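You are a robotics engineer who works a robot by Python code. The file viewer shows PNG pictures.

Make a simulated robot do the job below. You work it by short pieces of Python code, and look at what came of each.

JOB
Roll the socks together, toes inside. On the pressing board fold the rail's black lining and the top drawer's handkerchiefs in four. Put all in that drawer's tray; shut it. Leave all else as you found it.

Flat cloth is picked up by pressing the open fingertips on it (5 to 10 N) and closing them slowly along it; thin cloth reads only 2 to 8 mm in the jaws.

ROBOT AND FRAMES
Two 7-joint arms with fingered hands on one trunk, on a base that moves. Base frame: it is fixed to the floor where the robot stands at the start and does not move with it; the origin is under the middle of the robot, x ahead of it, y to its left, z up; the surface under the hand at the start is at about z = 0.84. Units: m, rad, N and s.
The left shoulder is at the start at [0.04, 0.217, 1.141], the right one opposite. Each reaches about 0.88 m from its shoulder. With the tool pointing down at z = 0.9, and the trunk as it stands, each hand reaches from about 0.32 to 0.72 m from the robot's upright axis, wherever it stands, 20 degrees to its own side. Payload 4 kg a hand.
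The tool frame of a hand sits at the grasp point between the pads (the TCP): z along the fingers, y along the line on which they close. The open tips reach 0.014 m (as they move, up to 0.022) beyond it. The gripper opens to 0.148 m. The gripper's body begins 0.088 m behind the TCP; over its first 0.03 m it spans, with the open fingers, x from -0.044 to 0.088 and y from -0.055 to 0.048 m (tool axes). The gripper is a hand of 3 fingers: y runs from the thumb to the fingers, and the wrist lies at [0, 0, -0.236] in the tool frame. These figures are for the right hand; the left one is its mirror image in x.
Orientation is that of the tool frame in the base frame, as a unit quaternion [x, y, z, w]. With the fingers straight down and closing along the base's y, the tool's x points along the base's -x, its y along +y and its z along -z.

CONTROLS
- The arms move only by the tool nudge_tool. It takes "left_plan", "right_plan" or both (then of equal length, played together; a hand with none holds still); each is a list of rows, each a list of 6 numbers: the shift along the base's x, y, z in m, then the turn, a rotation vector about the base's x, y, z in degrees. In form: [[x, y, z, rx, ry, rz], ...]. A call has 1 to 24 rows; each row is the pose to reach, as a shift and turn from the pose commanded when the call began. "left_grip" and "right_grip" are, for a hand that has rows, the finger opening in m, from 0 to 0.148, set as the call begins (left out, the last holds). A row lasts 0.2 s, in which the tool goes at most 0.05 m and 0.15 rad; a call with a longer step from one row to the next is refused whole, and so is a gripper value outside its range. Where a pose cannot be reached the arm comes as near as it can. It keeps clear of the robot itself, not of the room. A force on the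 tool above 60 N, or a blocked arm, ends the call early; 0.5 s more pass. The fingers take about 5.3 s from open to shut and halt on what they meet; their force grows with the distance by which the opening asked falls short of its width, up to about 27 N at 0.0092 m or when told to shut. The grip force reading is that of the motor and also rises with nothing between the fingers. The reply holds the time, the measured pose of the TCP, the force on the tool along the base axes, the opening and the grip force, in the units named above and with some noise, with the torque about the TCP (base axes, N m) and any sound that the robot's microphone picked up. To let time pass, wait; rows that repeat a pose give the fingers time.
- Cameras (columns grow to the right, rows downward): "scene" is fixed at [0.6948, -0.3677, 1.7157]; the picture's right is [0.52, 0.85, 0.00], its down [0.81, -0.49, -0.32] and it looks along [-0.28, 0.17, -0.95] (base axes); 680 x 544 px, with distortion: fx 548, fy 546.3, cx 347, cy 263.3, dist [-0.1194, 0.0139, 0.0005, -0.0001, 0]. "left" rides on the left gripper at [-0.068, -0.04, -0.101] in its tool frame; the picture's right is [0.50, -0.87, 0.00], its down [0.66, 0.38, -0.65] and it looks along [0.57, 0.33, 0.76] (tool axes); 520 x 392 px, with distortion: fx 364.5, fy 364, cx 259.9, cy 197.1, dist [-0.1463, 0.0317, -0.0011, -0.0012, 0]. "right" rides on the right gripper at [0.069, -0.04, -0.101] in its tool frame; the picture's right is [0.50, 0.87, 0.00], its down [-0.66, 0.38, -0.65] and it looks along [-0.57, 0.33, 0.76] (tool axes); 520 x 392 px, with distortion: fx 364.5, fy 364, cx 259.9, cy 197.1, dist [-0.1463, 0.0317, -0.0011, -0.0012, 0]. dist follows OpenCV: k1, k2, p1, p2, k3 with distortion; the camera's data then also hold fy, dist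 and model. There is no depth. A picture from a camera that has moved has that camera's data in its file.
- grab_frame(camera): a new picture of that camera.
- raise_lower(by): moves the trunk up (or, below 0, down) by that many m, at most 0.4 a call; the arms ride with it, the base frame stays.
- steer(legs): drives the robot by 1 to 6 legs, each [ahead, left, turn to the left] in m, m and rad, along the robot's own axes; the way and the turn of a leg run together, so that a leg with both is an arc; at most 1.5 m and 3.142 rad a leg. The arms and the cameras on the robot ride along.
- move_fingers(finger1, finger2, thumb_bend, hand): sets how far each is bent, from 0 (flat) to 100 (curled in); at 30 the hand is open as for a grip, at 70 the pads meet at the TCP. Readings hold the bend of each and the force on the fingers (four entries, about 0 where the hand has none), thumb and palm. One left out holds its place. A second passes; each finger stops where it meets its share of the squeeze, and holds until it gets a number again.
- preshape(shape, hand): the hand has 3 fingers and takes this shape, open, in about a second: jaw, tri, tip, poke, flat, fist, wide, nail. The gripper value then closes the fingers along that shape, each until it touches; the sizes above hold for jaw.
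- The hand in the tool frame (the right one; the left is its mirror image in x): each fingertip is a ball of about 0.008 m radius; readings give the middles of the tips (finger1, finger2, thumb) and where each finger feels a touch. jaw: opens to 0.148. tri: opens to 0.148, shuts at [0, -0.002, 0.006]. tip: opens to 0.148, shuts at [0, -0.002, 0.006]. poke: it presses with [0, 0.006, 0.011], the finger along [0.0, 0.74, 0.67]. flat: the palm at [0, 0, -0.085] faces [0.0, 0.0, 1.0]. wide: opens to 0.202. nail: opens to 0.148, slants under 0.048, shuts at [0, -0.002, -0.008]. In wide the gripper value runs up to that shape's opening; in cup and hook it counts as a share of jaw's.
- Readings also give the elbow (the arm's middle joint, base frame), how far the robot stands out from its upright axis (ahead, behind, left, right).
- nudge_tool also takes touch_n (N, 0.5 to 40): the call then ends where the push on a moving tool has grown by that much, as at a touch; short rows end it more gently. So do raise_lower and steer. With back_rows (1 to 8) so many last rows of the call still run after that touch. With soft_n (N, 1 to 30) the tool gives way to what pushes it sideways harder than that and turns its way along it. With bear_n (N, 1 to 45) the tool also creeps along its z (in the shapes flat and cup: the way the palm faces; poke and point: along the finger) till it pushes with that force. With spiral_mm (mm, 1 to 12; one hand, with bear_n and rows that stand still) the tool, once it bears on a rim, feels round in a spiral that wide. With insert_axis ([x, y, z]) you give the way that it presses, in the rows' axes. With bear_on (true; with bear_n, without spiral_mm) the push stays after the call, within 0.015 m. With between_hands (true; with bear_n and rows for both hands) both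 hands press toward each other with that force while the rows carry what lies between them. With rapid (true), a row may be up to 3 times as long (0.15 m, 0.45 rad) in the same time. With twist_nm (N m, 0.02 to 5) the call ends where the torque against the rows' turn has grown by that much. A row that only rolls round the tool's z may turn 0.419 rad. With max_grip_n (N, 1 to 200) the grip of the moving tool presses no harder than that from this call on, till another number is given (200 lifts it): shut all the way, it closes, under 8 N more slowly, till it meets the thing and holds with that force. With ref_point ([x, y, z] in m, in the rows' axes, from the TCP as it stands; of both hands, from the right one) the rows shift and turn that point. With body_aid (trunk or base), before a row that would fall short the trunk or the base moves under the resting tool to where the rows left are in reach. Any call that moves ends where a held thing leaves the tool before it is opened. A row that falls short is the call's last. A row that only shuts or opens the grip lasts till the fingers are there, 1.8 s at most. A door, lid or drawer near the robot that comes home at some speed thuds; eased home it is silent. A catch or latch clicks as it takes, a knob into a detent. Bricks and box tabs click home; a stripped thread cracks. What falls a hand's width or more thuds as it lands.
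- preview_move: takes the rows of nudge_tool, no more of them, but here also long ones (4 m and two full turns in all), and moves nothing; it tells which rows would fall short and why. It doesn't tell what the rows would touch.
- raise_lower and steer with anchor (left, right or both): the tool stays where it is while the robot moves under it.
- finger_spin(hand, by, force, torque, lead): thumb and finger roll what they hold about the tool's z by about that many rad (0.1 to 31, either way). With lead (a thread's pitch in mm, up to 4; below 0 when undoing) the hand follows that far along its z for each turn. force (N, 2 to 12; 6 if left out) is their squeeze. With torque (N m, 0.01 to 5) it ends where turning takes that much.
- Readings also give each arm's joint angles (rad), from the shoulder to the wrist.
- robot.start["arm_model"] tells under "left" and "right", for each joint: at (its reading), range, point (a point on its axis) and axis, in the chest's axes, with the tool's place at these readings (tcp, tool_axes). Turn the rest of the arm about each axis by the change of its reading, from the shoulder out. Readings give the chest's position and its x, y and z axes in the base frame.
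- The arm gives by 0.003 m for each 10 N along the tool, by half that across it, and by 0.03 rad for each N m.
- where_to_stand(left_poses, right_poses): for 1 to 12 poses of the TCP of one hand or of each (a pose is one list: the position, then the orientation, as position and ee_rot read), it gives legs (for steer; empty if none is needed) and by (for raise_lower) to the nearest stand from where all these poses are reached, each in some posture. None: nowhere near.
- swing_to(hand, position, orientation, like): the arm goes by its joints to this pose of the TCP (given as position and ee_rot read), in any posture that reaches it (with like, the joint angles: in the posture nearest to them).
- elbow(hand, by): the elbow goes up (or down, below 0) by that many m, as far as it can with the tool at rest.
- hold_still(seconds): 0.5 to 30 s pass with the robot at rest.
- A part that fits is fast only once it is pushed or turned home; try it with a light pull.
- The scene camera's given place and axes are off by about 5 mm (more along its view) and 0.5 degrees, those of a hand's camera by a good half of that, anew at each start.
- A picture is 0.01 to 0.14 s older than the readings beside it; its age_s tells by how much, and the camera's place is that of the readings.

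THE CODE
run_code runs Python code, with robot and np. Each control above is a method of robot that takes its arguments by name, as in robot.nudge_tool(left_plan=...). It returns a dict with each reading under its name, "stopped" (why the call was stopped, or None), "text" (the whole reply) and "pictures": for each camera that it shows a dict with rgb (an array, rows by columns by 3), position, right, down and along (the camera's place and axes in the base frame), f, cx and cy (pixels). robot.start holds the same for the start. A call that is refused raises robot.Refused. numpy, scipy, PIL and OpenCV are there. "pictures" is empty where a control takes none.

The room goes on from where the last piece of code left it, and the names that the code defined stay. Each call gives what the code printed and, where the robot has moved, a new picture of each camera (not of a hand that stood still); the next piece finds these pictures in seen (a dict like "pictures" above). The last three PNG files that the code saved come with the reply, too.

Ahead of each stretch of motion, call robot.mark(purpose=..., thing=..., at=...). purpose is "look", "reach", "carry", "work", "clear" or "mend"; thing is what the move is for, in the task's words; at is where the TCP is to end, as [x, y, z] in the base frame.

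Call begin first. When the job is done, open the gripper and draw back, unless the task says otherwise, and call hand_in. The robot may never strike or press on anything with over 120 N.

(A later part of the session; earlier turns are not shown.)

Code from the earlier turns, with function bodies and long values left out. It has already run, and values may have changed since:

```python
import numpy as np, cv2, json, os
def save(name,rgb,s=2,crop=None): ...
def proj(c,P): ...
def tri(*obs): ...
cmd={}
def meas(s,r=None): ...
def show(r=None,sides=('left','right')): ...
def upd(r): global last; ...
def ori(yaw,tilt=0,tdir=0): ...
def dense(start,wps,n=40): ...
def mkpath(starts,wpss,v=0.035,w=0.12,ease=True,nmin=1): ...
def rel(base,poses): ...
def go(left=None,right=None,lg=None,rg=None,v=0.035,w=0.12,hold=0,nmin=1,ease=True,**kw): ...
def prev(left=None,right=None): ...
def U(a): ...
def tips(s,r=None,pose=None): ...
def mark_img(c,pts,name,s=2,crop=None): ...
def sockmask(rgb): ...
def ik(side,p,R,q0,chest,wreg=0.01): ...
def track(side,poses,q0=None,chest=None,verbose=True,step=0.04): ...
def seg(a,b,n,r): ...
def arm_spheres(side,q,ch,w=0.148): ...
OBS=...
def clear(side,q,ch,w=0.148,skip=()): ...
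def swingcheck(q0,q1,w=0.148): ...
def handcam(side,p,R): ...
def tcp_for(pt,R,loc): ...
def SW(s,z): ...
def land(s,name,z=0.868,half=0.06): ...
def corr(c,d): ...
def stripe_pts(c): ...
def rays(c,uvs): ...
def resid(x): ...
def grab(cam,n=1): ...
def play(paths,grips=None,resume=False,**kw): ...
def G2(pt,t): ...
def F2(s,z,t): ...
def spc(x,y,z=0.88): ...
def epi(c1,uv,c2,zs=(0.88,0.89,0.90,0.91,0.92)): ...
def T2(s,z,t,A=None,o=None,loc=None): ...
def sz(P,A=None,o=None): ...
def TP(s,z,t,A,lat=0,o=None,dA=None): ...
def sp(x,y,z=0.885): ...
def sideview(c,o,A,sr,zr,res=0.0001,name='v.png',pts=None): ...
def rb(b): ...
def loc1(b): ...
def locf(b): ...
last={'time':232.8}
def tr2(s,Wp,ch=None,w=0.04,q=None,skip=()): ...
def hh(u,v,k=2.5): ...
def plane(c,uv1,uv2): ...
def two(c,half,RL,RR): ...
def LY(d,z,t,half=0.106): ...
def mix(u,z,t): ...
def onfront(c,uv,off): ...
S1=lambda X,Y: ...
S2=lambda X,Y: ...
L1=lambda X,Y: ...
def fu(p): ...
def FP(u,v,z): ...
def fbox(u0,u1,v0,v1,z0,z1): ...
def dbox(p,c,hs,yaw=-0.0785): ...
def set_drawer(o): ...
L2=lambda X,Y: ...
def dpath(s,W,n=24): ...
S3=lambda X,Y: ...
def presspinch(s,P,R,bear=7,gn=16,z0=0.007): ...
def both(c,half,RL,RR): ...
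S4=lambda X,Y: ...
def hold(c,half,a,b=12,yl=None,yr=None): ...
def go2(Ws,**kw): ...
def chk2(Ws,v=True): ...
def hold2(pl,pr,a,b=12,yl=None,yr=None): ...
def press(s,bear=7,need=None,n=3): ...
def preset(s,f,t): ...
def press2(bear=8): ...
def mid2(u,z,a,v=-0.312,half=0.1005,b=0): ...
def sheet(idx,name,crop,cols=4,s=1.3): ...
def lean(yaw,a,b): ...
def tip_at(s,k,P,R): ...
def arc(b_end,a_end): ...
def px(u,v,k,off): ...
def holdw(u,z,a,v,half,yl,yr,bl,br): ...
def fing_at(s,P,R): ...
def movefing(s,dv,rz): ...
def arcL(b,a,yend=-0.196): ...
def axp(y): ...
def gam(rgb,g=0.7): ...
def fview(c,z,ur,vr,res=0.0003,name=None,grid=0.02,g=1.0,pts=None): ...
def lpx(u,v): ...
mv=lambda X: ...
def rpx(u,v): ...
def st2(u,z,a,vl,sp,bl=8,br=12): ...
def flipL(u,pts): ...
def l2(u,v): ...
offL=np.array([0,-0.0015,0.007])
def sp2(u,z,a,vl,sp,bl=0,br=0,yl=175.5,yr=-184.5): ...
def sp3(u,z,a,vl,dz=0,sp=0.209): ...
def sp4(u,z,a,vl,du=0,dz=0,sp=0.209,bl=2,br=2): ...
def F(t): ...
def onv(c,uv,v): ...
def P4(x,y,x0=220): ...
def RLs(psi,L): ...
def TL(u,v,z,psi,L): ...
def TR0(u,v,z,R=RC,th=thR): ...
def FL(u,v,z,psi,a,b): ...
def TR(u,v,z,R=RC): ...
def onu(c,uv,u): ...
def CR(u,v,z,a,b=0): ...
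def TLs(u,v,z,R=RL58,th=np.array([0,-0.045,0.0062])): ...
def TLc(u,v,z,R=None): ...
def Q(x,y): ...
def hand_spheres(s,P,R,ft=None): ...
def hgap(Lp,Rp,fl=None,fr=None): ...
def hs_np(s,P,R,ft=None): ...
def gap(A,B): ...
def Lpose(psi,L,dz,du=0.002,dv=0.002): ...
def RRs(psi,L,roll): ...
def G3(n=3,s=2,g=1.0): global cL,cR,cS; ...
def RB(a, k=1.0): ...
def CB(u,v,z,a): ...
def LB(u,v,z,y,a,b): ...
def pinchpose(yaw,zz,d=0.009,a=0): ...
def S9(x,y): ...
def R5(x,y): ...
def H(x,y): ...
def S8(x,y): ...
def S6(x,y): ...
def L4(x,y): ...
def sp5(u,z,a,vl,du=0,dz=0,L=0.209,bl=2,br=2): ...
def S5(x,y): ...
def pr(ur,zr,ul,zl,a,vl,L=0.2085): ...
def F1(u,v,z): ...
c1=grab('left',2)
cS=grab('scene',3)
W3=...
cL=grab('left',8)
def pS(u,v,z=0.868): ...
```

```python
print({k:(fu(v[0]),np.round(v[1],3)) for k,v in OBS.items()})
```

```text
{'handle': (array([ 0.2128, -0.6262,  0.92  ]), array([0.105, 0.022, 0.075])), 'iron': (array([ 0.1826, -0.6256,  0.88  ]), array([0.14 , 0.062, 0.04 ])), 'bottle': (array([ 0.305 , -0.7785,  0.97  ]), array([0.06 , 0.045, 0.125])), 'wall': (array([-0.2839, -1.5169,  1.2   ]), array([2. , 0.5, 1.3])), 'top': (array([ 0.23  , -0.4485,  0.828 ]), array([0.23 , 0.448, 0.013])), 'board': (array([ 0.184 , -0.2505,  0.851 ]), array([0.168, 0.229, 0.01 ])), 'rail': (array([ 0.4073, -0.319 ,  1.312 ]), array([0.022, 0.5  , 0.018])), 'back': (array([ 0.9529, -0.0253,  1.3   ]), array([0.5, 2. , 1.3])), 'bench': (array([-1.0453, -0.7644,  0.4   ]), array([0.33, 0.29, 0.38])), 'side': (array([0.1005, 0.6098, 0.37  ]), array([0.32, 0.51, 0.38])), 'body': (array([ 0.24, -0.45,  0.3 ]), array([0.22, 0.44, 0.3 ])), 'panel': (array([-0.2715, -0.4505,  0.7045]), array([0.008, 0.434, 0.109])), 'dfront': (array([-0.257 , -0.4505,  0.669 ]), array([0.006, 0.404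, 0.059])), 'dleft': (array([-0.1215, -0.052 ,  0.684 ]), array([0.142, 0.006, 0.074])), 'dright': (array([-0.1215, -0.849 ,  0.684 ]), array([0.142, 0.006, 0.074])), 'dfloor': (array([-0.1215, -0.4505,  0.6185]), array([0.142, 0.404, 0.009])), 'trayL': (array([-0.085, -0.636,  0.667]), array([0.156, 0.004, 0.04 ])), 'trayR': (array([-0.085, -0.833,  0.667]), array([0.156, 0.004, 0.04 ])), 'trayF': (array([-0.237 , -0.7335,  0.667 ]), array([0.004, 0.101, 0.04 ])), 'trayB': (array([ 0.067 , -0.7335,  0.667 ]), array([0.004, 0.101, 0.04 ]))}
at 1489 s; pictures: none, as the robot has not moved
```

```python
OBS['top']=(FP(0.2265,-0.4485,0.83),[0.2335,0.45,0.01])
def hclear(s,P,R,ft,keys=('top','board','dleft','panel','body')):
    A=hand_spheres(s,P,R,ft); out={}
    for k in keys:
        d=[(dbox(p,*OBS[k])-r,n) for p,r,n in A]; m=min(d); out[k]=(round(float(m[0]),4),m[1])
    return out
ftL=np.array([[-0.012,0.0072,0.006],[0.012,0.007,0.006],[0.0005,-0.053,0.006]])
def TLf(u,v,z,R,ft=ftL): return (FP(u,v,z)-R.apply(ft[2]),R)
for psi,L in [(268,70),(280,65),(290,65),(300,65),(290,55),(310,60)]:
    R=RLs(psi,L); P,_=TLf(-0.019,-0.15,0.823,R)
    print(psi,L,fu(P),[fu(P+R.apply(t)).tolist() for t in ftL[:2]],hclear('left',P,R,ftL))
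    tr2('left',[(P+offL,R)],w=0.03,skip=('top','board'))
```

```text
268 70 [-0.019  -0.1625  0.8749] [[-0.0306, -0.1711, 0.8796], [-0.0066, -0.17, 0.8794]] {'top': (0.0013, 'f2'), 'board': (0.0149, 'body'), 'dleft': (0.0731, 'f2'), 'panel': (0.1556, 'cam'), 'body': (0.2076, 'f2')}
[ 0.37 -0.06  0.88] err 0.000 0.0 q [ 0.6   0.76 -0.77  1.57 -1.39  1.22  1.47] elb [0.14 0.3  0.98] wr [0.38 0.16 0.96]
       [('dleft', 0.096), ('side', 0.132), ('panel', 0.161)]
280 65 [-0.0152 -0.1665  0.8736] [[-0.0247, -0.1778, 0.8776], [-0.0015, -0.1717, 0.8774]] {'top': (0.004, 'f2'), 'board': (0.0155, 'f1'), 'dleft': (0.0776, 'f2'), 'panel': (0.1419, 'cam'), 'body': (0.2099, 'f2')}
[ 0.37 -0.07  0.88] err 0.000 0.0 q [ 0.54  0.81 -0.76  1.79 -1.6   0.94  1.91] elb [0.12 0.32 0.98] wr [0.34 0.14 0.98]
       [('dleft', 0.1), ('panel', 0.148), ('side', 0.153)]
290 65 [-0.0124 -0.1656  0.8736] [[-0.0198, -0.1783, 0.8776], [0.002, -0.1683, 0.8774]] {'top': (0.004, 'f2'), 'board': (0.0136, 'f1'), 'dleft': (0.079, 'f2'), 'panel': (0.1306, 'cam'), 'body': (0.2105, 'f2')}
[ 0.38 -0.07  0.88] err 0.000 0.0 q [ 0.46  0.83 -0.74  1.92 -1.81  0.76  2.27] elb [0.1  0.32 0.97] wr [0.3  0.14 0.98]
       [('dleft', 0.101), ('panel', 0.138), ('side', 0.156)]
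300 65 [-0.0098 -0.1643  0.8736] [[-0.0149, -0.178, 0.8776], [0.0048, -0.1644, 0.8774]] {'top': (0.004, 'f2'), 'board': (0.0118, 'f1'), 'dleft': (0.0813, 'f2'), 'panel': (0.1223, 'cam'), 'body': (0.211, 'f2')}
[ 0.38 -0.06  0.88] err 0.000 0.0 q [ 0.36  0.8  -0.67  2.03 -2.2   0.72  2.66] elb [0.08 0.32 0.95] wr [0.27 0.12 0.98]
       [('dleft', 0.103), ('panel', 0.129), ('side', 0.158)]
290 55 [-0.0089 -0.1734  0.8699] [[-0.0161, -0.1866, 0.8723], [0.0057, -0.1765, 0.8721]] {'top': (0.004, 'f2'), 'board': (0.0072, 'f1'), 'dleft': (0.0851, 'f2'), 'panel': (0.143, 'cam'), 'body': (0.2137, 'f2')}
[ 0.38 -0.07  0.88] err 0.000 0.0 q [ 0.59  0.81 -0.82  1.96 -2.09  0.95  2.48] elb [0.13 0.31 0.98] wr [0.31 0.11 1.01]
       [('dleft', 0.108), ('panel', 0.15), ('side', 0.165)]
310 60 [-0.0044 -0.1655  0.8719] [[-0.0068, -0.1802, 0.8751], [0.0102, -0.1633, 0.875]] {'top': (0.004, 'f2'), 'board': (0.0071, 'f1'), 'dleft': (0.0871, 'f2'), 'panel': (0.1249, 'cam'), 'body': (0.2132, 'f2')}
[ 0.38 -0.07  0.88] err 0.000 0.0 q [ 0.33  0.72 -0.63  2.14 -2.66  0.96  2.98] elb [0.08 0.3  0.93] wr [0.25 0.09 1.  ]
       [('dleft', 0.109), ('panel', 0.118), ('side', 0.141)]
at 1489 s; pictures: none, as the robot has not moved
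```

```python
robot.mark(purpose='reach',thing='red handkerchief',at=list(FP(-0.015,-0.16,0.874)))
preset('left',66,45)
ftL=np.array(last['left_fingertips'])
def TLq(u,v,z,psi=278,L=68): return tip_at('left',2,FP(u,v,z)+offL,RLs(psi,L))
WL=[TLq(-0.04,-0.06,0.875,270,48),TLq(-0.04,-0.105,0.83,276,64),TLq(-0.026,-0.134,0.822),TLq(-0.0195,-0.146,0.822)]
for w_ in WL: print(hclear('left',w_[0]-offL,w_[1],ftL,('top','board','dleft')))
tr2('left',WL,w=0.03,skip=('top','board'))
if 'every row' in prev(left=WL)['text']:
    go(left=WL[:2],v=0.022,w=0.1); go(left=WL[2:],v=0.01,resume=True)
show(sides=('left',)); print([fu(t) for t in tips('left')]); G3(4,g=0.75)
save('s.png',cS['rgb'],6,(330,110,530,290))
```

```text
left [66.0, 66.0, 45.0] [[-0.0146, 0.0074, 0.0058], [0.0134, 0.0073, 0.006], [0.0005, -0.0526, 0.0063]]
{'top': (0.0376, 'f2'), 'board': (0.0477, 'f2'), 'dleft': (0.1052, 'f2')}
{'top': (0.0248, 'f2'), 'board': (0.0332, 'f1'), 'dleft': (0.0609, 'f2')}
{'top': (0.011, 'f2'), 'board': (0.0198, 'f1'), 'dleft': (0.0662, 'f2')}
{'top': (0.0045, 'f2'), 'board': (0.0161, 'f1'), 'dleft': (0.0719, 'f2')}
[0.36 0.01 0.93] err 0.000 0.0 q [ 0.83  1.   -0.91  1.84 -1.66  1.31  1.85] elb [0.14 0.36 1.06] wr [0.36 0.19 1.08]
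       [('dleft', 0.139), ('panel', 0.193), ('side', 0.2)]
[ 0.36 -0.02  0.89] err 0.000 0.0 q [ 0.53  0.93 -0.76  1.78 -1.45  1.03  1.72] elb [0.1  0.35 1.  ] wr [0.33 0.19 0.99]
       [('dleft', 0.091), ('panel', 0.139), ('side', 0.156)]
[ 0.37 -0.05  0.88] err 0.000 0.0 q [ 0.5   0.85 -0.74  1.74 -1.43  0.97  1.72] elb [0.11 0.33 0.98] wr [0.34 0.17 0.97]
       [('dleft', 0.089), ('side', 0.136), ('panel', 0.141)]
[ 0.37 -0.06  0.88] err 0.000 0.0 q [ 0.53  0.82 -0.76  1.73 -1.46  0.96  1.75] elb [0.11 0.32 0.98] wr [0.34 0.16 0.97]
       [('dleft', 0.095), ('side', 0.139), ('panel', 0.147)]
every row is in reach
left fingertips at the last pose, as now bent (base frame): [[0.36, -0.068, 0.879], [0.387, -0.064, 0.878], [0.371, -0.044, 0.822]]
t 1493.9 stopped None
left p [ 0.3722 -0.0581  0.873 ] z [ 0.12 -0.92 -0.38] y [ 0.05 -0.37  0.93] F [1.6, 0.7, 0.9] w 0.0475 gf 0.0 ff [0.0, 0.0, 0.1, 0.0, 0.1, 0.1] 
    q [0.524, 0.827, -0.775, 1.73, -1.433, 0.948, 1.714] elb [0.112, 0.32, 0.981]
[array([-0.029 , -0.1712,  0.8772]), array([-0.0025, -0.1653,  0.8775]), array([-0.02  , -0.1452,  0.8206])]
at 1494 s; pictures: scene, left, l.png, r.png, s.png
```

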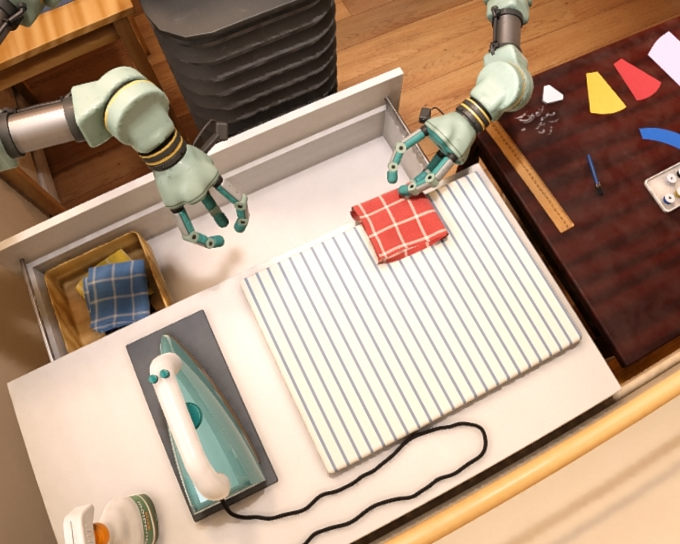

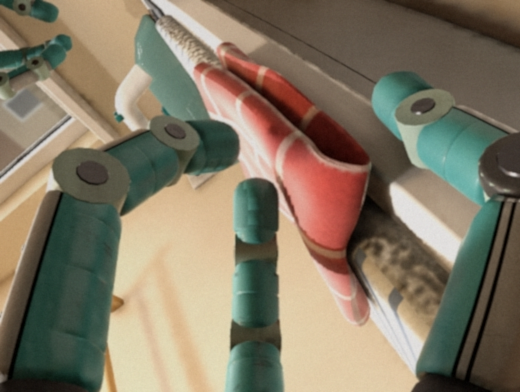

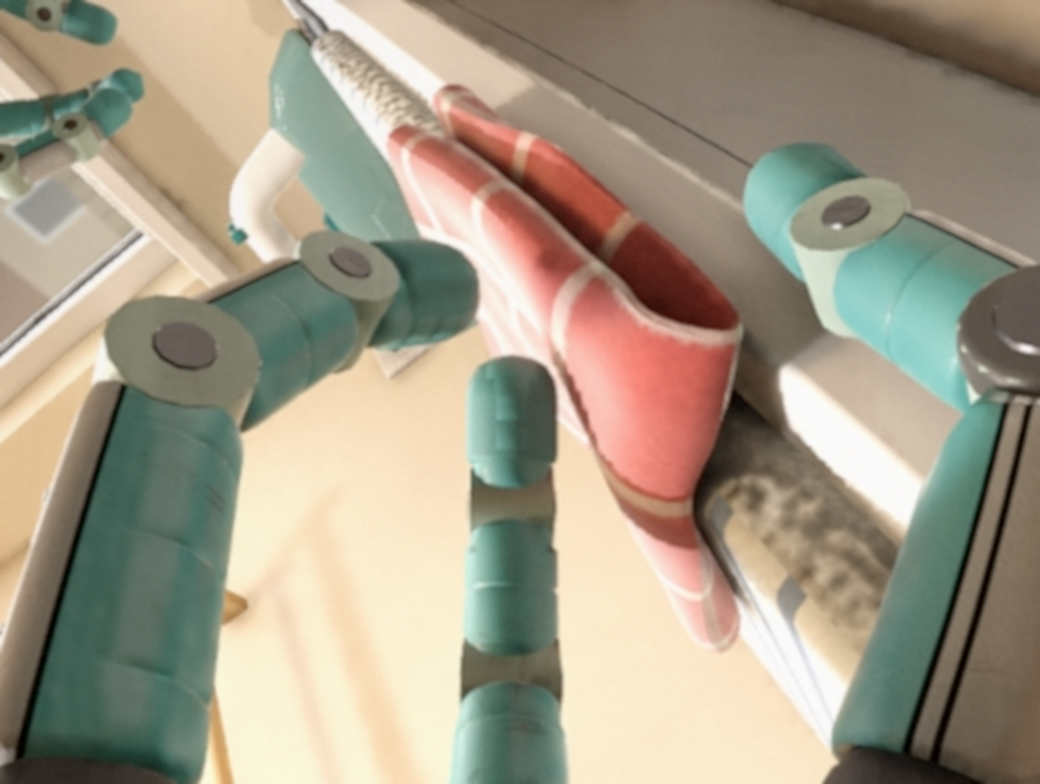

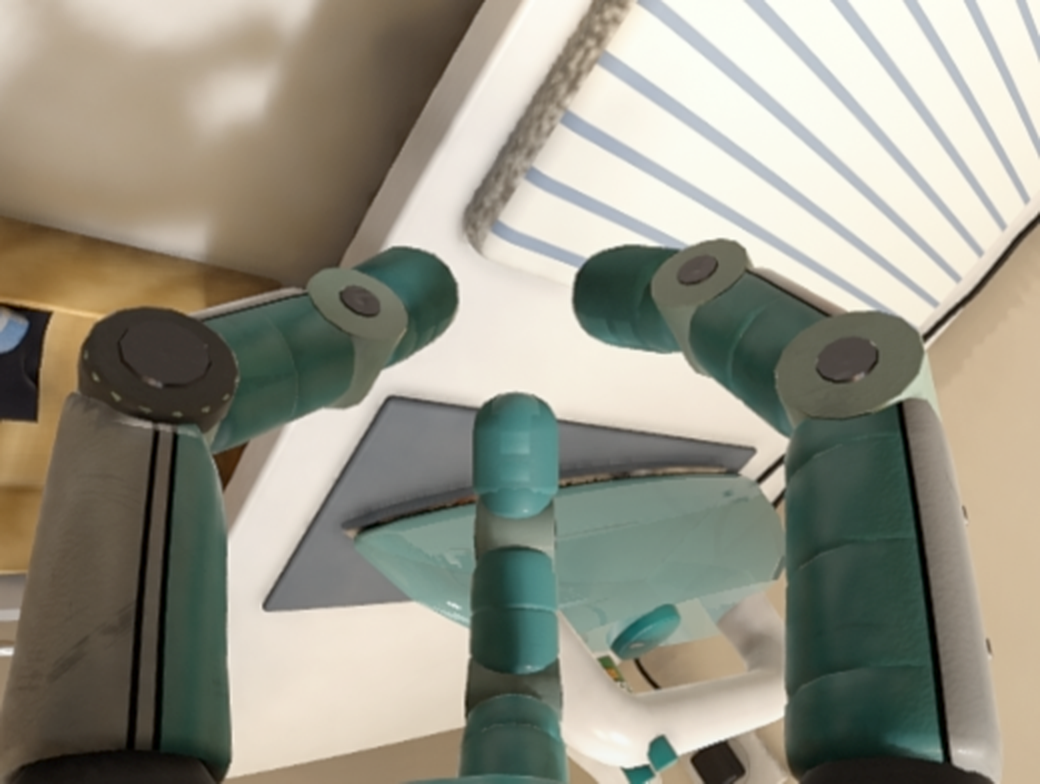

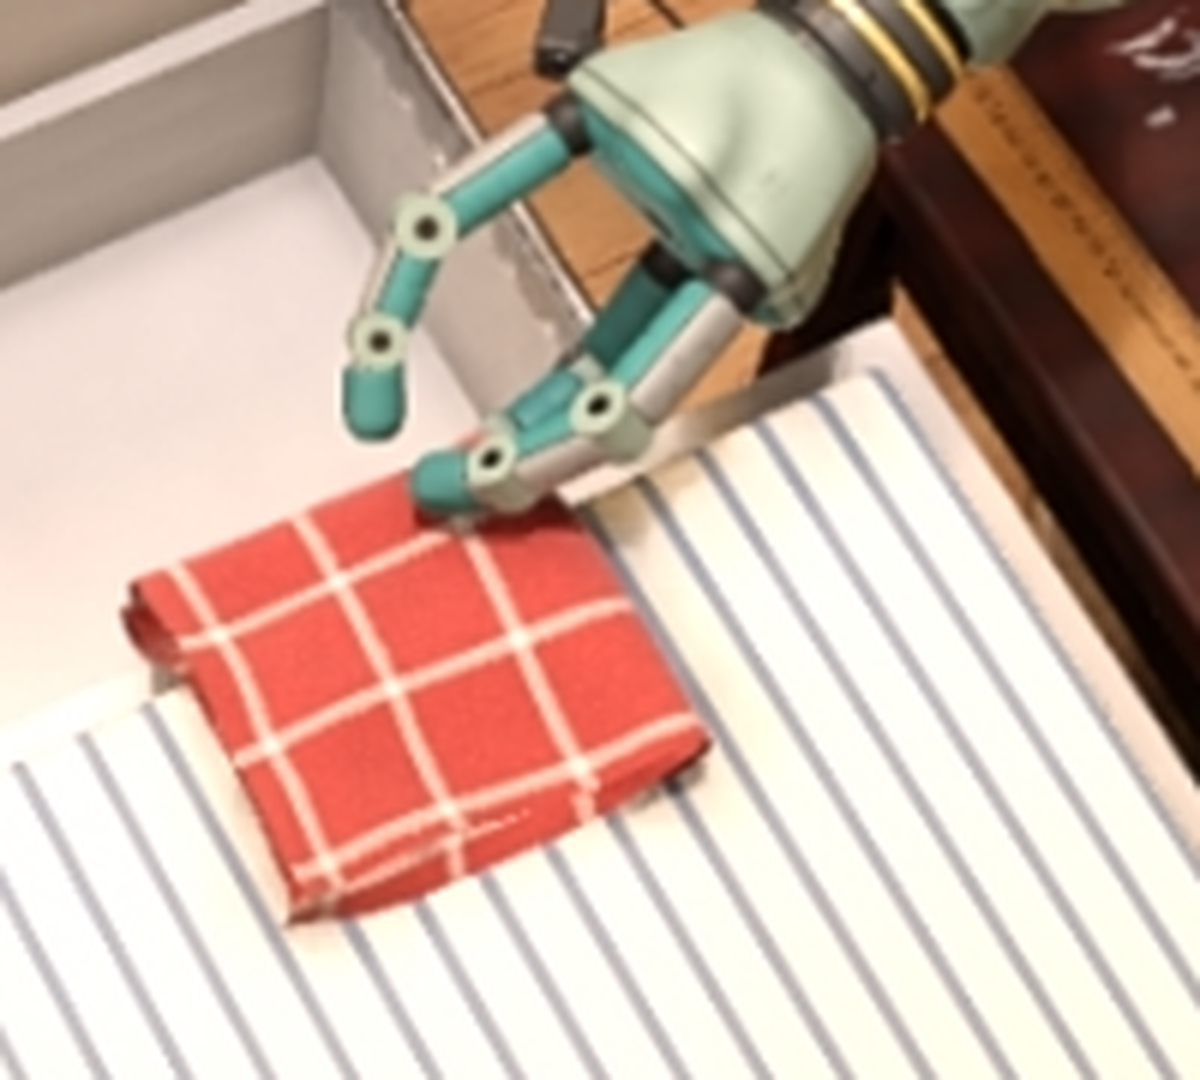

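```python
show()
G3()
```

```text
t 1493.9 stopped None
left p [ 0.3722 -0.0581  0.873 ] z [ 0.12 -0.92 -0.38] y [ 0.05 -0.37  0.93] F [1.6, 0.7, 0.9] w 0.0475 gf 0.0 ff [0.0, 0.0, 0.1, 0.0, 0.1, 0.1] 
    q [0.524, 0.827, -0.775, 1.73, -1.433, 0.948, 1.714] elb [0.112, 0.32, 0.981]
right p [ 0.3253 -0.3556  0.9493] z [ 0.46  0.13 -0.88] y [ 0.89 -0.03  0.46] F [1.0, -1.0, 2.3] w 0.0259 gf 0.0 ff [0.0, 0.1, 0.0, 0.0, 0.1, 0.1] 
    q [1.56, 0.937, -1.716, 2.365, 1.422, -1.482, 1.878] elb [0.124, -0.649, 1.19]
at 1494 s; pictures: s.png, l.png, r.png
```

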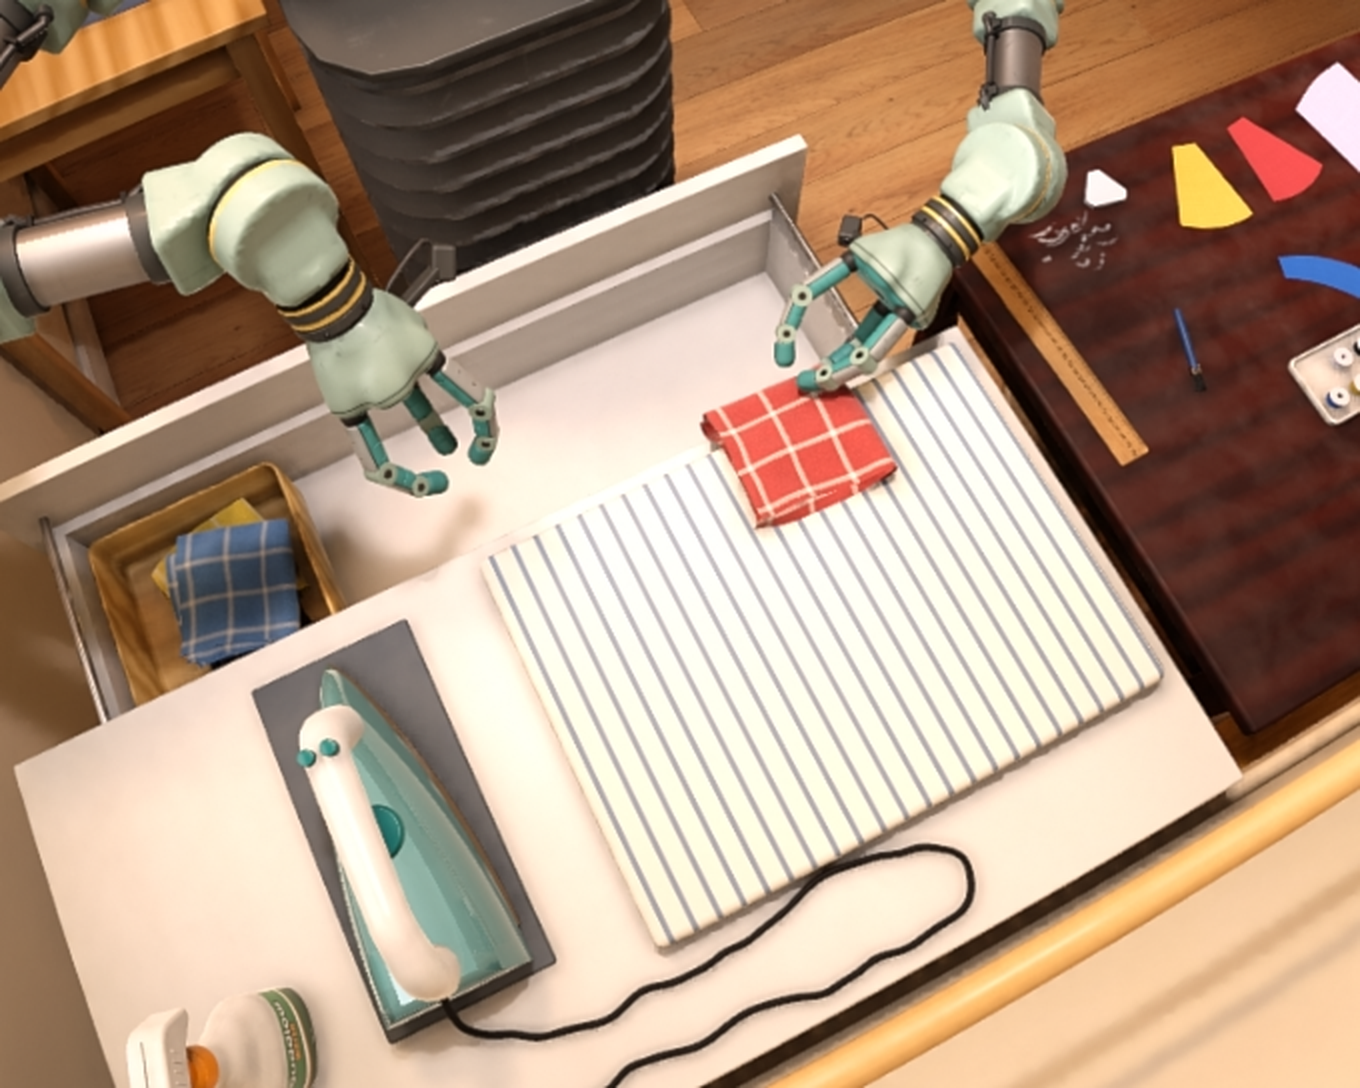

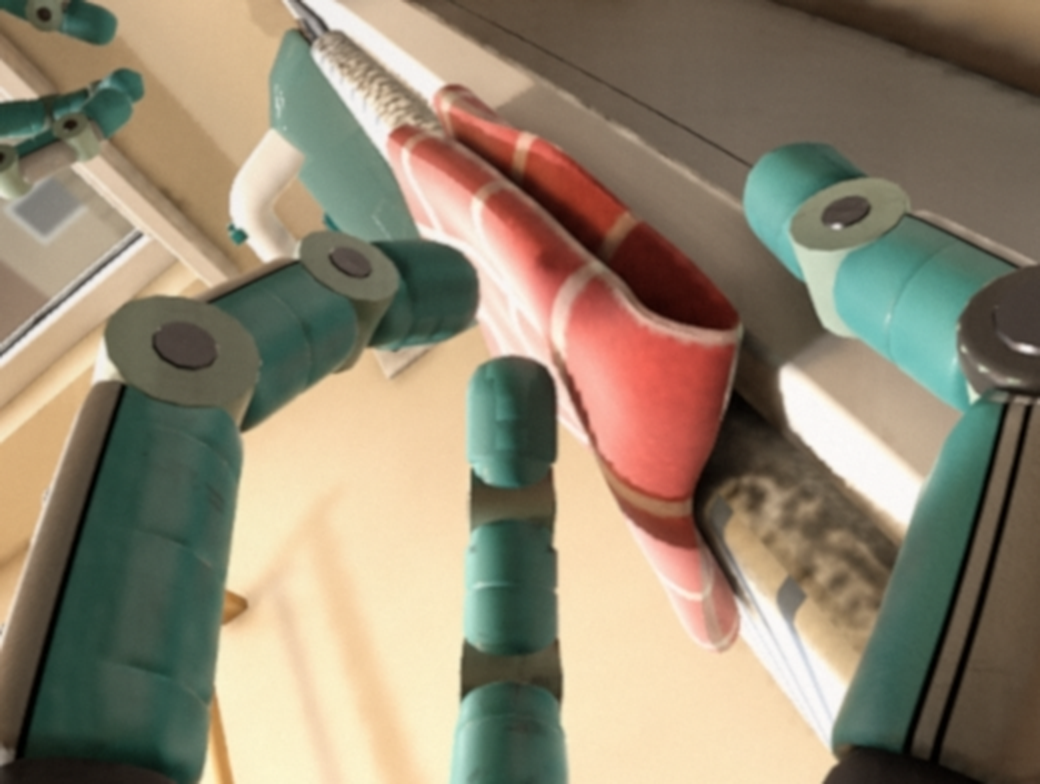

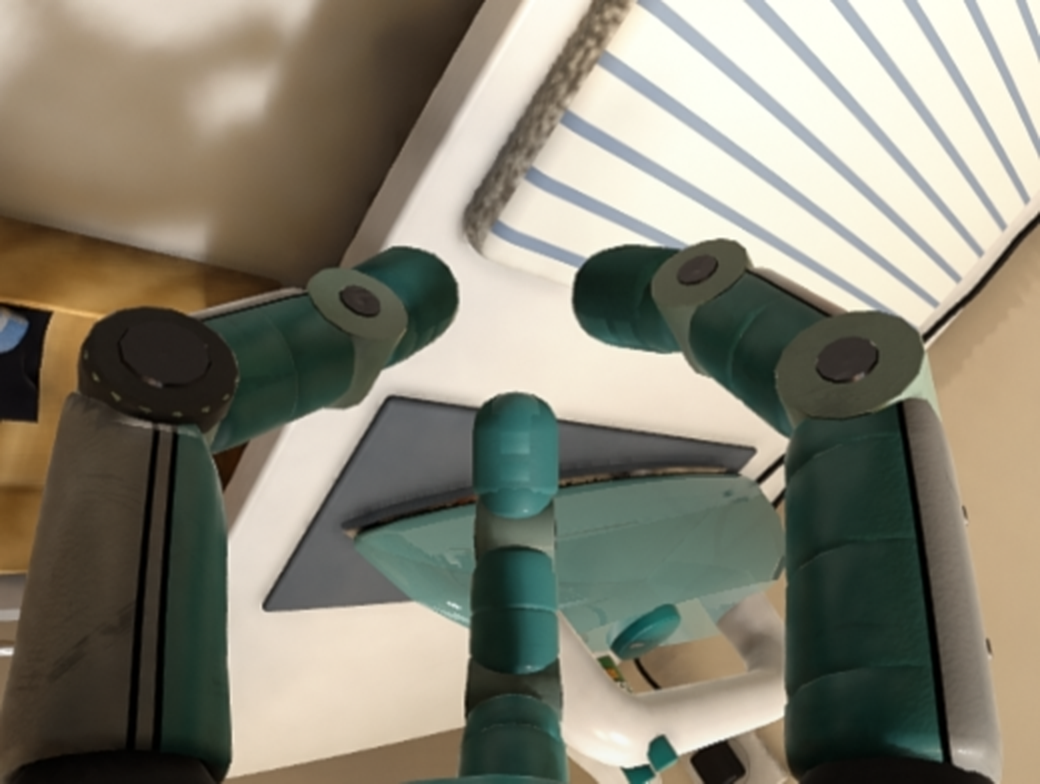

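```python
print([fu(p).round(4) for p in tips('left')])
print('cam',fu(cL['position']))
fview(cS,0.85,(-0.06,0.13),(-0.29,-0.09),0.00025,'f.png',0.02)
save('l.png',cL['rgb'],4,(180,20,460,260))
```

```text
[array([-0.029 , -0.1712,  0.8772]), array([-0.0025, -0.1653,  0.8775]), array([-0.02  , -0.1452,  0.8206])]
cam [-0.1058 -0.0669  0.8725]
at 1494 s; pictures: f.png, l.png
```

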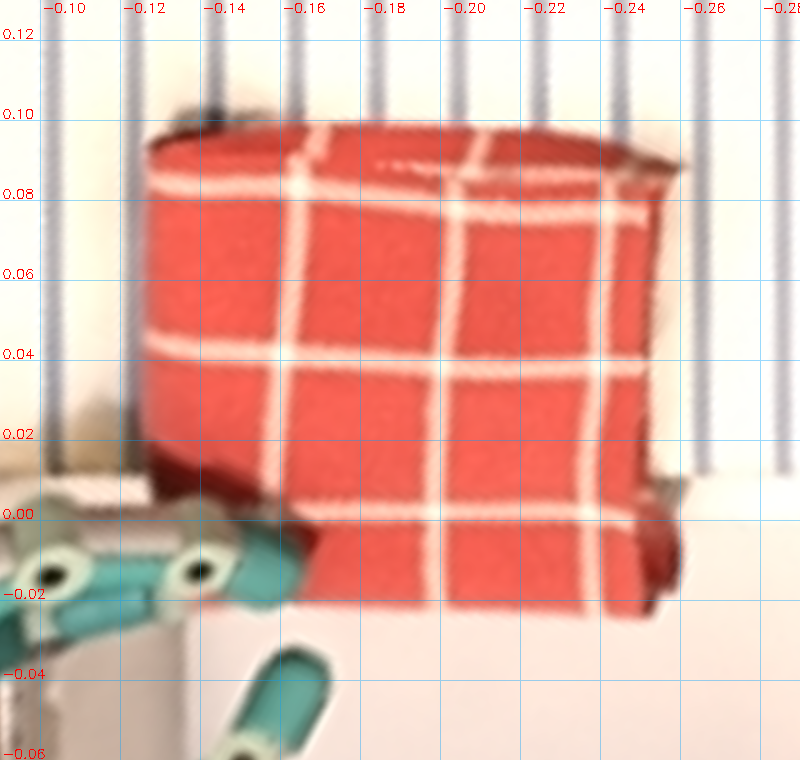

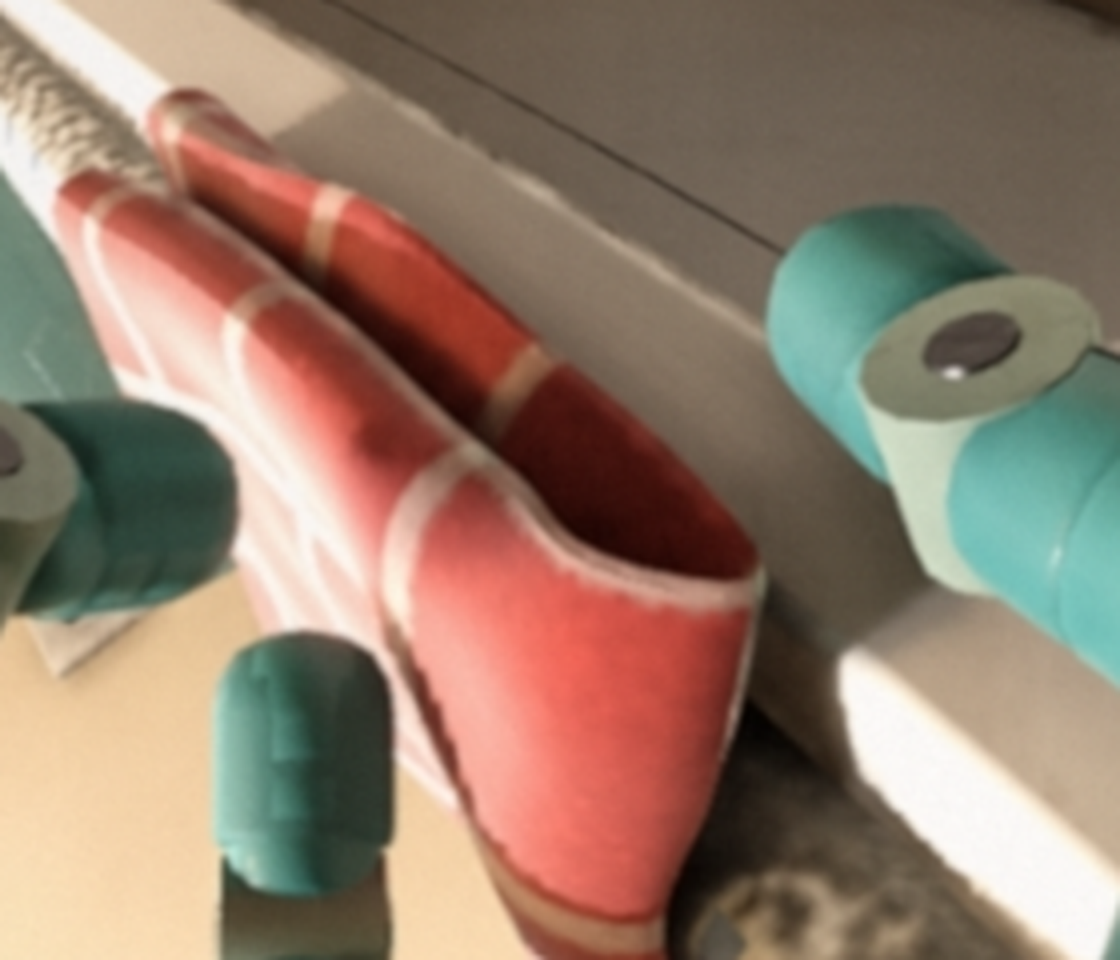

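```python
def Q(x,y): return (180+x/4-0.375,20+y/4-0.375)
for nm,px,vs in [('corner',(760,572),(-0.13,-0.134,-0.138)),('b1',(535,348),(-0.158,-0.162,-0.166,-0.17)),('b2',(335,188),(-0.198,-0.204,-0.21)),('b3',(180,95),(-0.24,-0.25)),('t1',(465,445),(-0.157,-0.16)),('t2',(275,285),(-0.199,)),('t3',(115,190),(-0.238,))]:
    print(nm,[onv(cL,Q(*px),v).round(4) for v in vs])
print('ledge lower edge',[onu(cL,Q(*p),-0.007).round(4) for p in [(400,100),(600,230),(760,335)]], 'upper',[onu(cL,Q(*p),-0.007).round(4) for p in [(100,35),(845,655)]])
print(fu(meas('left')[0]), fu(cmd['left'][0]))
```

```text
corner [array([-0.0231, -0.13  ,  0.8437]), array([-0.0179, -0.134 ,  0.8418]), array([-0.0127, -0.138 ,  0.84  ])]
b1 [array([-0.0287, -0.158 ,  0.8433]), array([-0.0253, -0.162 ,  0.842 ]), array([-0.0219, -0.166 ,  0.8408]), array([-0.0186, -0.17  ,  0.8395])]
b2 [array([-0.0279, -0.198 ,  0.8427]), array([-0.0243, -0.204 ,  0.8413]), array([-0.0208, -0.21  ,  0.84  ])]
b3 [array([-0.0266, -0.24  ,  0.8448]), array([-0.0221, -0.25  ,  0.8432])]
t1 [array([-0.0256, -0.157 ,  0.8525]), array([-0.0229, -0.16  ,  0.8518])]
t2 [array([-0.0222, -0.199 ,  0.853 ])]
t3 [array([-0.0225, -0.238 ,  0.8582])]
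ledge lower edge [array([-0.007 , -0.2418,  0.8192]), array([-0.007 , -0.1933,  0.8196]), array([-0.007 , -0.1653,  0.8196])] upper [array([-0.007 , -0.322 ,  0.8382]), array([-0.007 , -0.1304,  0.8387])]
[-0.0173 -0.16    0.873 ] [-0.0169 -0.1611  0.8801]
at 1494 s; pictures: none, as the robot has not moved
```

```python
robot.mark(purpose='reach',thing='red handkerchief',at=list(map(float,FP(-0.010,-0.158,0.885))))
upd(robot.move_fingers(thumb_bend=54,hand='left'))
print(last['left_bend'],[fu(p).round(4) for p in tips('left')], last['left_finger forces'])
show(sides=('left',))
G3()
```

```text
[66.0, 66.0, 54.0] [array([-0.0289, -0.1715,  0.8774]), array([-0.0024, -0.1656,  0.8777]), array([-0.0185, -0.1517,  0.8359])] [0.1, 0.1, 0.0, 0.0, 0.0, 0.1]
t 1494.7 stopped None
left p [ 0.3723 -0.0584  0.8732] z [ 0.12 -0.92 -0.38] y [ 0.05 -0.37  0.93] F [1.8, 0.9, 0.5] w 0.0324 gf 0.0 ff [0.1, 0.1, 0.0, 0.0, 0.0, 0.1] 
    q [0.525, 0.827, -0.775, 1.73, -1.435, 0.948, 1.716] elb [0.112, 0.319, 0.981]
at 1495 s; pictures: scene, left, s.png, l.png, r.png
```

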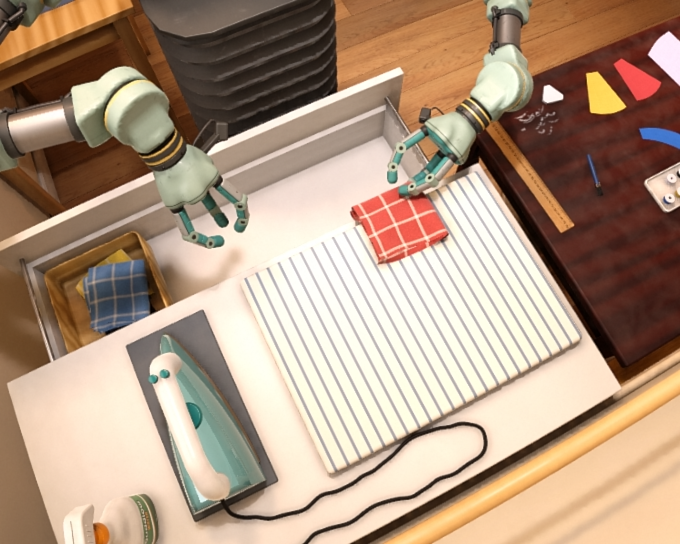

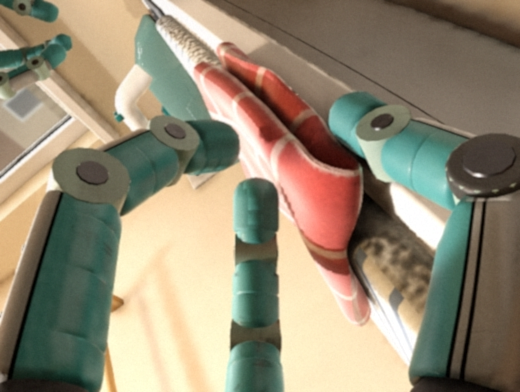

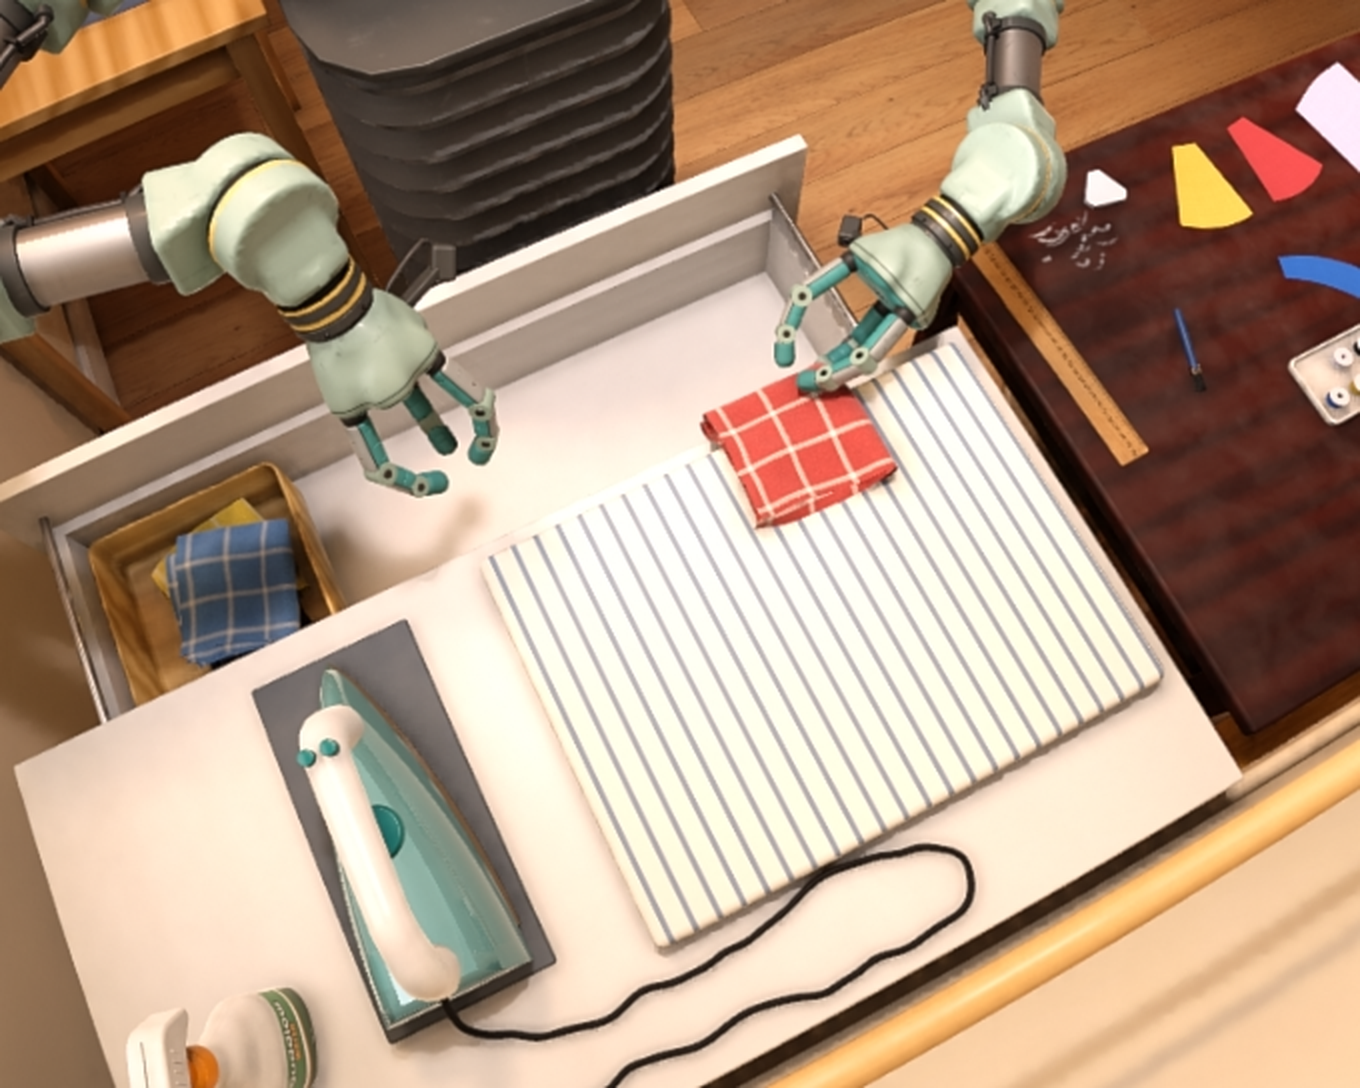

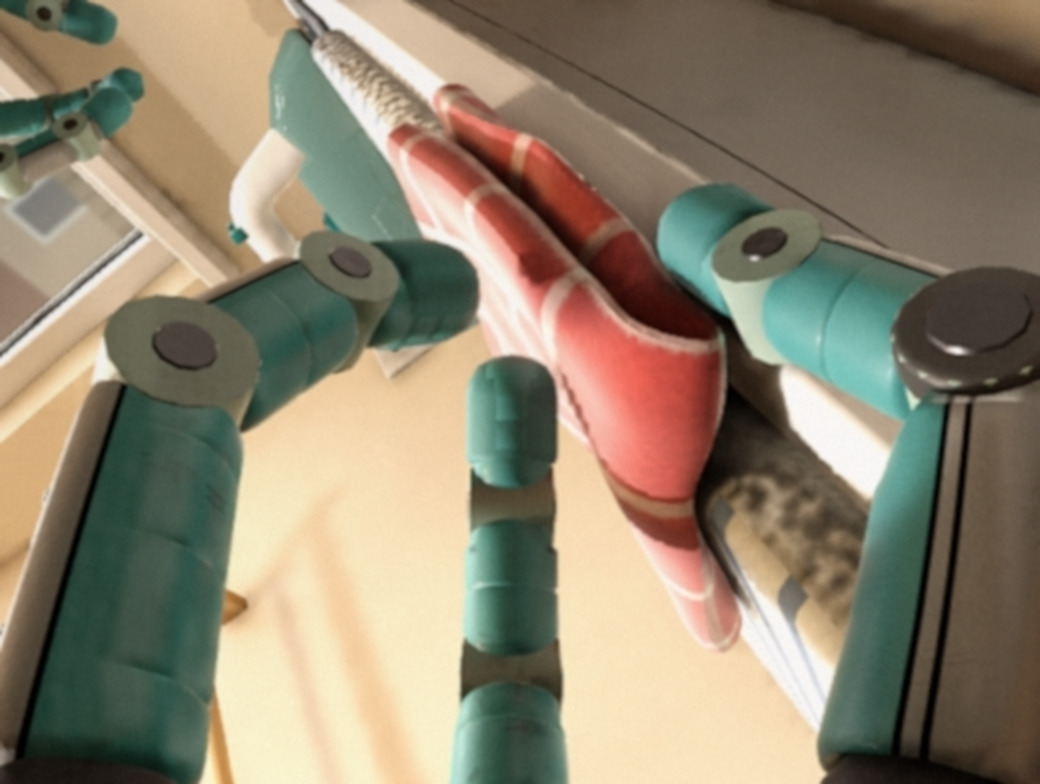

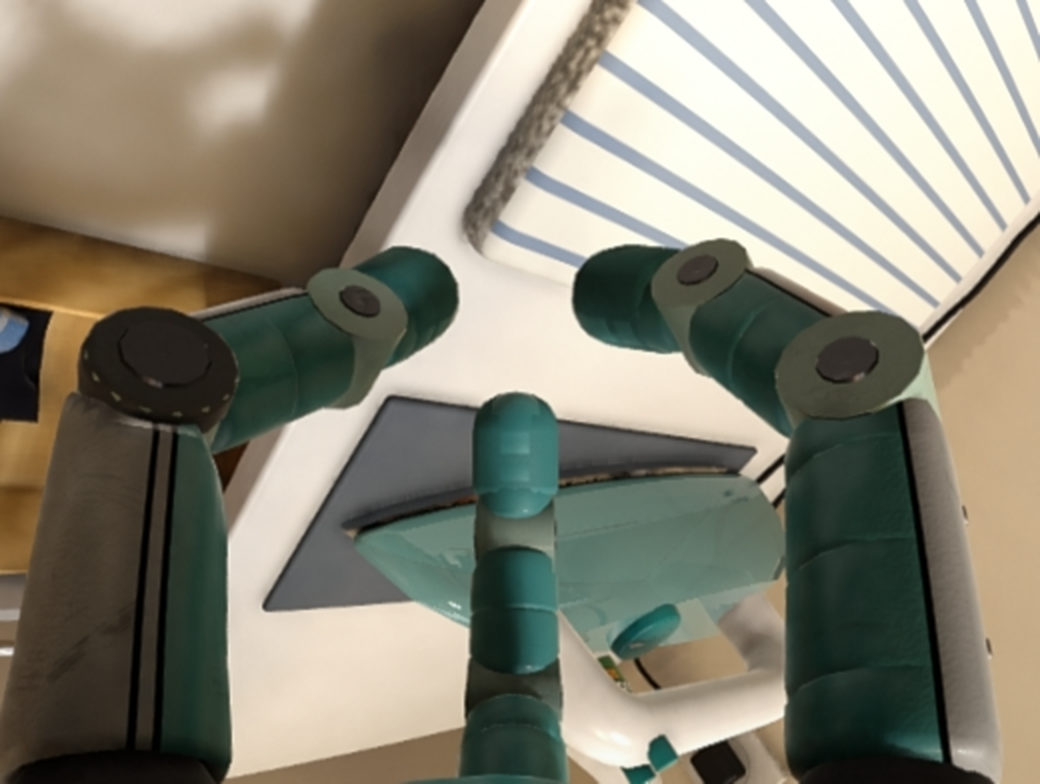

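```python
print(OBS)
for w in [(-0.0185,-0.1517,0.836),(-0.018,-0.151,0.848),(-0.014,-0.151,0.855),(-0.009,-0.151,0.860),(-0.006,-0.151,0.862),(-0.006,-0.151,0.866)]:
    P,R=tip_at('left',2,FP(*w),meas('left')[1])
    print(w,hclear('left',P,R,last['left_fingertips']))
A=hand_spheres('left',*meas('left'),last['left_fingertips'])
for p,r_,n in A:
    if n=='f2': print(fu(p).round(4),round(r_,4))
```

```text
{'handle': ([0.565, -0.541, 0.92], [0.105, 0.022, 0.075]), 'iron': ([0.535, -0.538, 0.88], [0.14, 0.062, 0.04]), 'bottle': ([0.645, -0.7, 0.97], [0.06, 0.045, 0.125]), 'wall': ([0.0, -1.39, 1.2], [2, 0.5, 1.3]), 'top': (array([ 0.5926, -0.3649,  0.83  ]), [0.2335, 0.45, 0.01]), 'board': ([np.float64(0.5657787859270704), np.float64(-0.16416426571407203), np.float64(0.851)], [0.16799999999999998, 0.22949999999999998, 0.010000000000000009]), 'rail': ([0.783, -0.25, 1.312], [0.022, 0.5, 0.018]), 'back': ([1.35, 0, 1.3], [0.5, 2, 1.3]), 'bench': ([-0.7, -0.58, 0.4], [0.33, 0.29, 0.38]), 'side': ([0.55, 0.7, 0.37], [0.32, 0.51, 0.38]), 'body': ([np.float64(0.6059535670184205), np.float64(-0.36744298315459034), np.float64(0.3)], [0.22, 0.44, 0.3]), 'panel': ([np.float64(0.09599112126606169), np.float64(-0.3278096143566642), np.float64(0.7044999999999999)], [0.00849999999999998, 0.4345, 0.10949999999999999]), 'dfront': ([np.float64(0.110446422605192), np.float64(-0.328947271244718), np.float64(0.669)], [0.006000000000000005, 0.40449999999999997, 0.059]), 'dleft': ([np.float64(0.276794670973577), np.float64(0.05769307877681051), np.float64(0.6839999999999999)], [0.14150000000000001, 0.006000000000000002, 0.07400000000000001]), 'dright': ([np.float64(0.21426277167848462), np.float64(-0.7368500362084924), np.float64(0.6839999999999999)], [0.14150000000000001, 0.006000000000000005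, 0.07400000000000001]), 'dfloor': ([np.float64(0.24552872132603082), np.float64(-0.339578478715841), np.float64(0.6185)], [0.14150000000000001, 0.40449999999999997, 0.008500000000000008]), 'trayL': ([np.float64(0.2673620417497748), np.float64(-0.5273704011174025), np.float64(0.667)], [0.156, 0.0040000000000000036, 0.03999999999999998]), 'trayR': ([np.float64(0.25190559989138933), np.float64(-0.7237631158628288), np.float64(0.667)], [0.156, 0.0040000000000000036, 0.03999999999999998]), 'trayF': ([np.float64(0.10818084518887444), np.float64(-0.6126440586057501), np.float64(0.667)], [0.0040000000000000036, 0.10149999999999998, 0.03999999999999998]), 'trayB': ([np.float64(0.4112437146437453), np.float64(-0.636495623707015), np.float64(0.667)], [0.003999999999999997, 0.10149999999999998, 0.03999999999999998])}
(-0.0185, -0.1517, 0.836) {'top': (0.0035, 'f2'), 'board': (0.0164, 'f1'), 'dleft': (0.0789, 'f2'), 'panel': (0.1413, 'cam'), 'body': (0.2199, 'f2')}
(-0.018, -0.151, 0.848) {'top': (0.0032, 'f2'), 'board': (0.0259, 'f1'), 'dleft': (0.089, 'f2'), 'panel': (0.1467, 'cam'), 'body': (0.2316, 'f2')}
(-0.014, -0.151, 0.855) {'top': (0.0012, 'f2'), 'board': (0.022, 'f2'), 'dleft': (0.0953, 'f2'), 'panel': (0.1534, 'cam'), 'body': (0.2379, 'f2')}
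(-0.009, -0.151, 0.86) {'top': (0.0014, 'f2'), 'board': (0.017, 'f2'), 'dleft': (0.0998, 'f2'), 'panel': (0.1602, 'cam'), 'body': (0.2421, 'f2')}
(-0.006, -0.151, 0.862) {'top': (0.0023, 'f2'), 'board': (0.014, 'f2'), 'dleft': (0.1017, 'f2'), 'panel': (0.1638, 'cam'), 'body': (0.2437, 'f2')}
(-0.006, -0.151, 0.866) {'top': (0.0062, 'f2'), 'board': (0.0141, 'f2'), 'dleft': (0.1053, 'f2'), 'panel': (0.1657, 'cam'), 'body': (0.2477, 'f2')}
[-0.0185 -0.1517  0.8359] 0.008
[-0.0195 -0.1472  0.8339] 0.009
[-0.0206 -0.1427  0.8318] 0.01
[-0.0217 -0.1382  0.8298] 0.011
[-0.0227 -0.1337  0.8278] 0.012
[-0.0227 -0.1337  0.8278] 0.012
[-0.0242 -0.1267  0.83  ] 0.0122
[-0.0257 -0.1196  0.8322] 0.0125
[-0.0273 -0.1126  0.8344] 0.0128
[-0.0288 -0.1055  0.8366] 0.013
[-0.0288 -0.1055  0.8366] 0.013
[-0.0309 -0.0956  0.8447] 0.0132
[-0.0331 -0.0857  0.8529] 0.0135
[-0.0352 -0.0757  0.8611] 0.0138
[-0.0374 -0.0658  0.8693] 0.014
at 1495 s; pictures: none, as the robot has not moved
```

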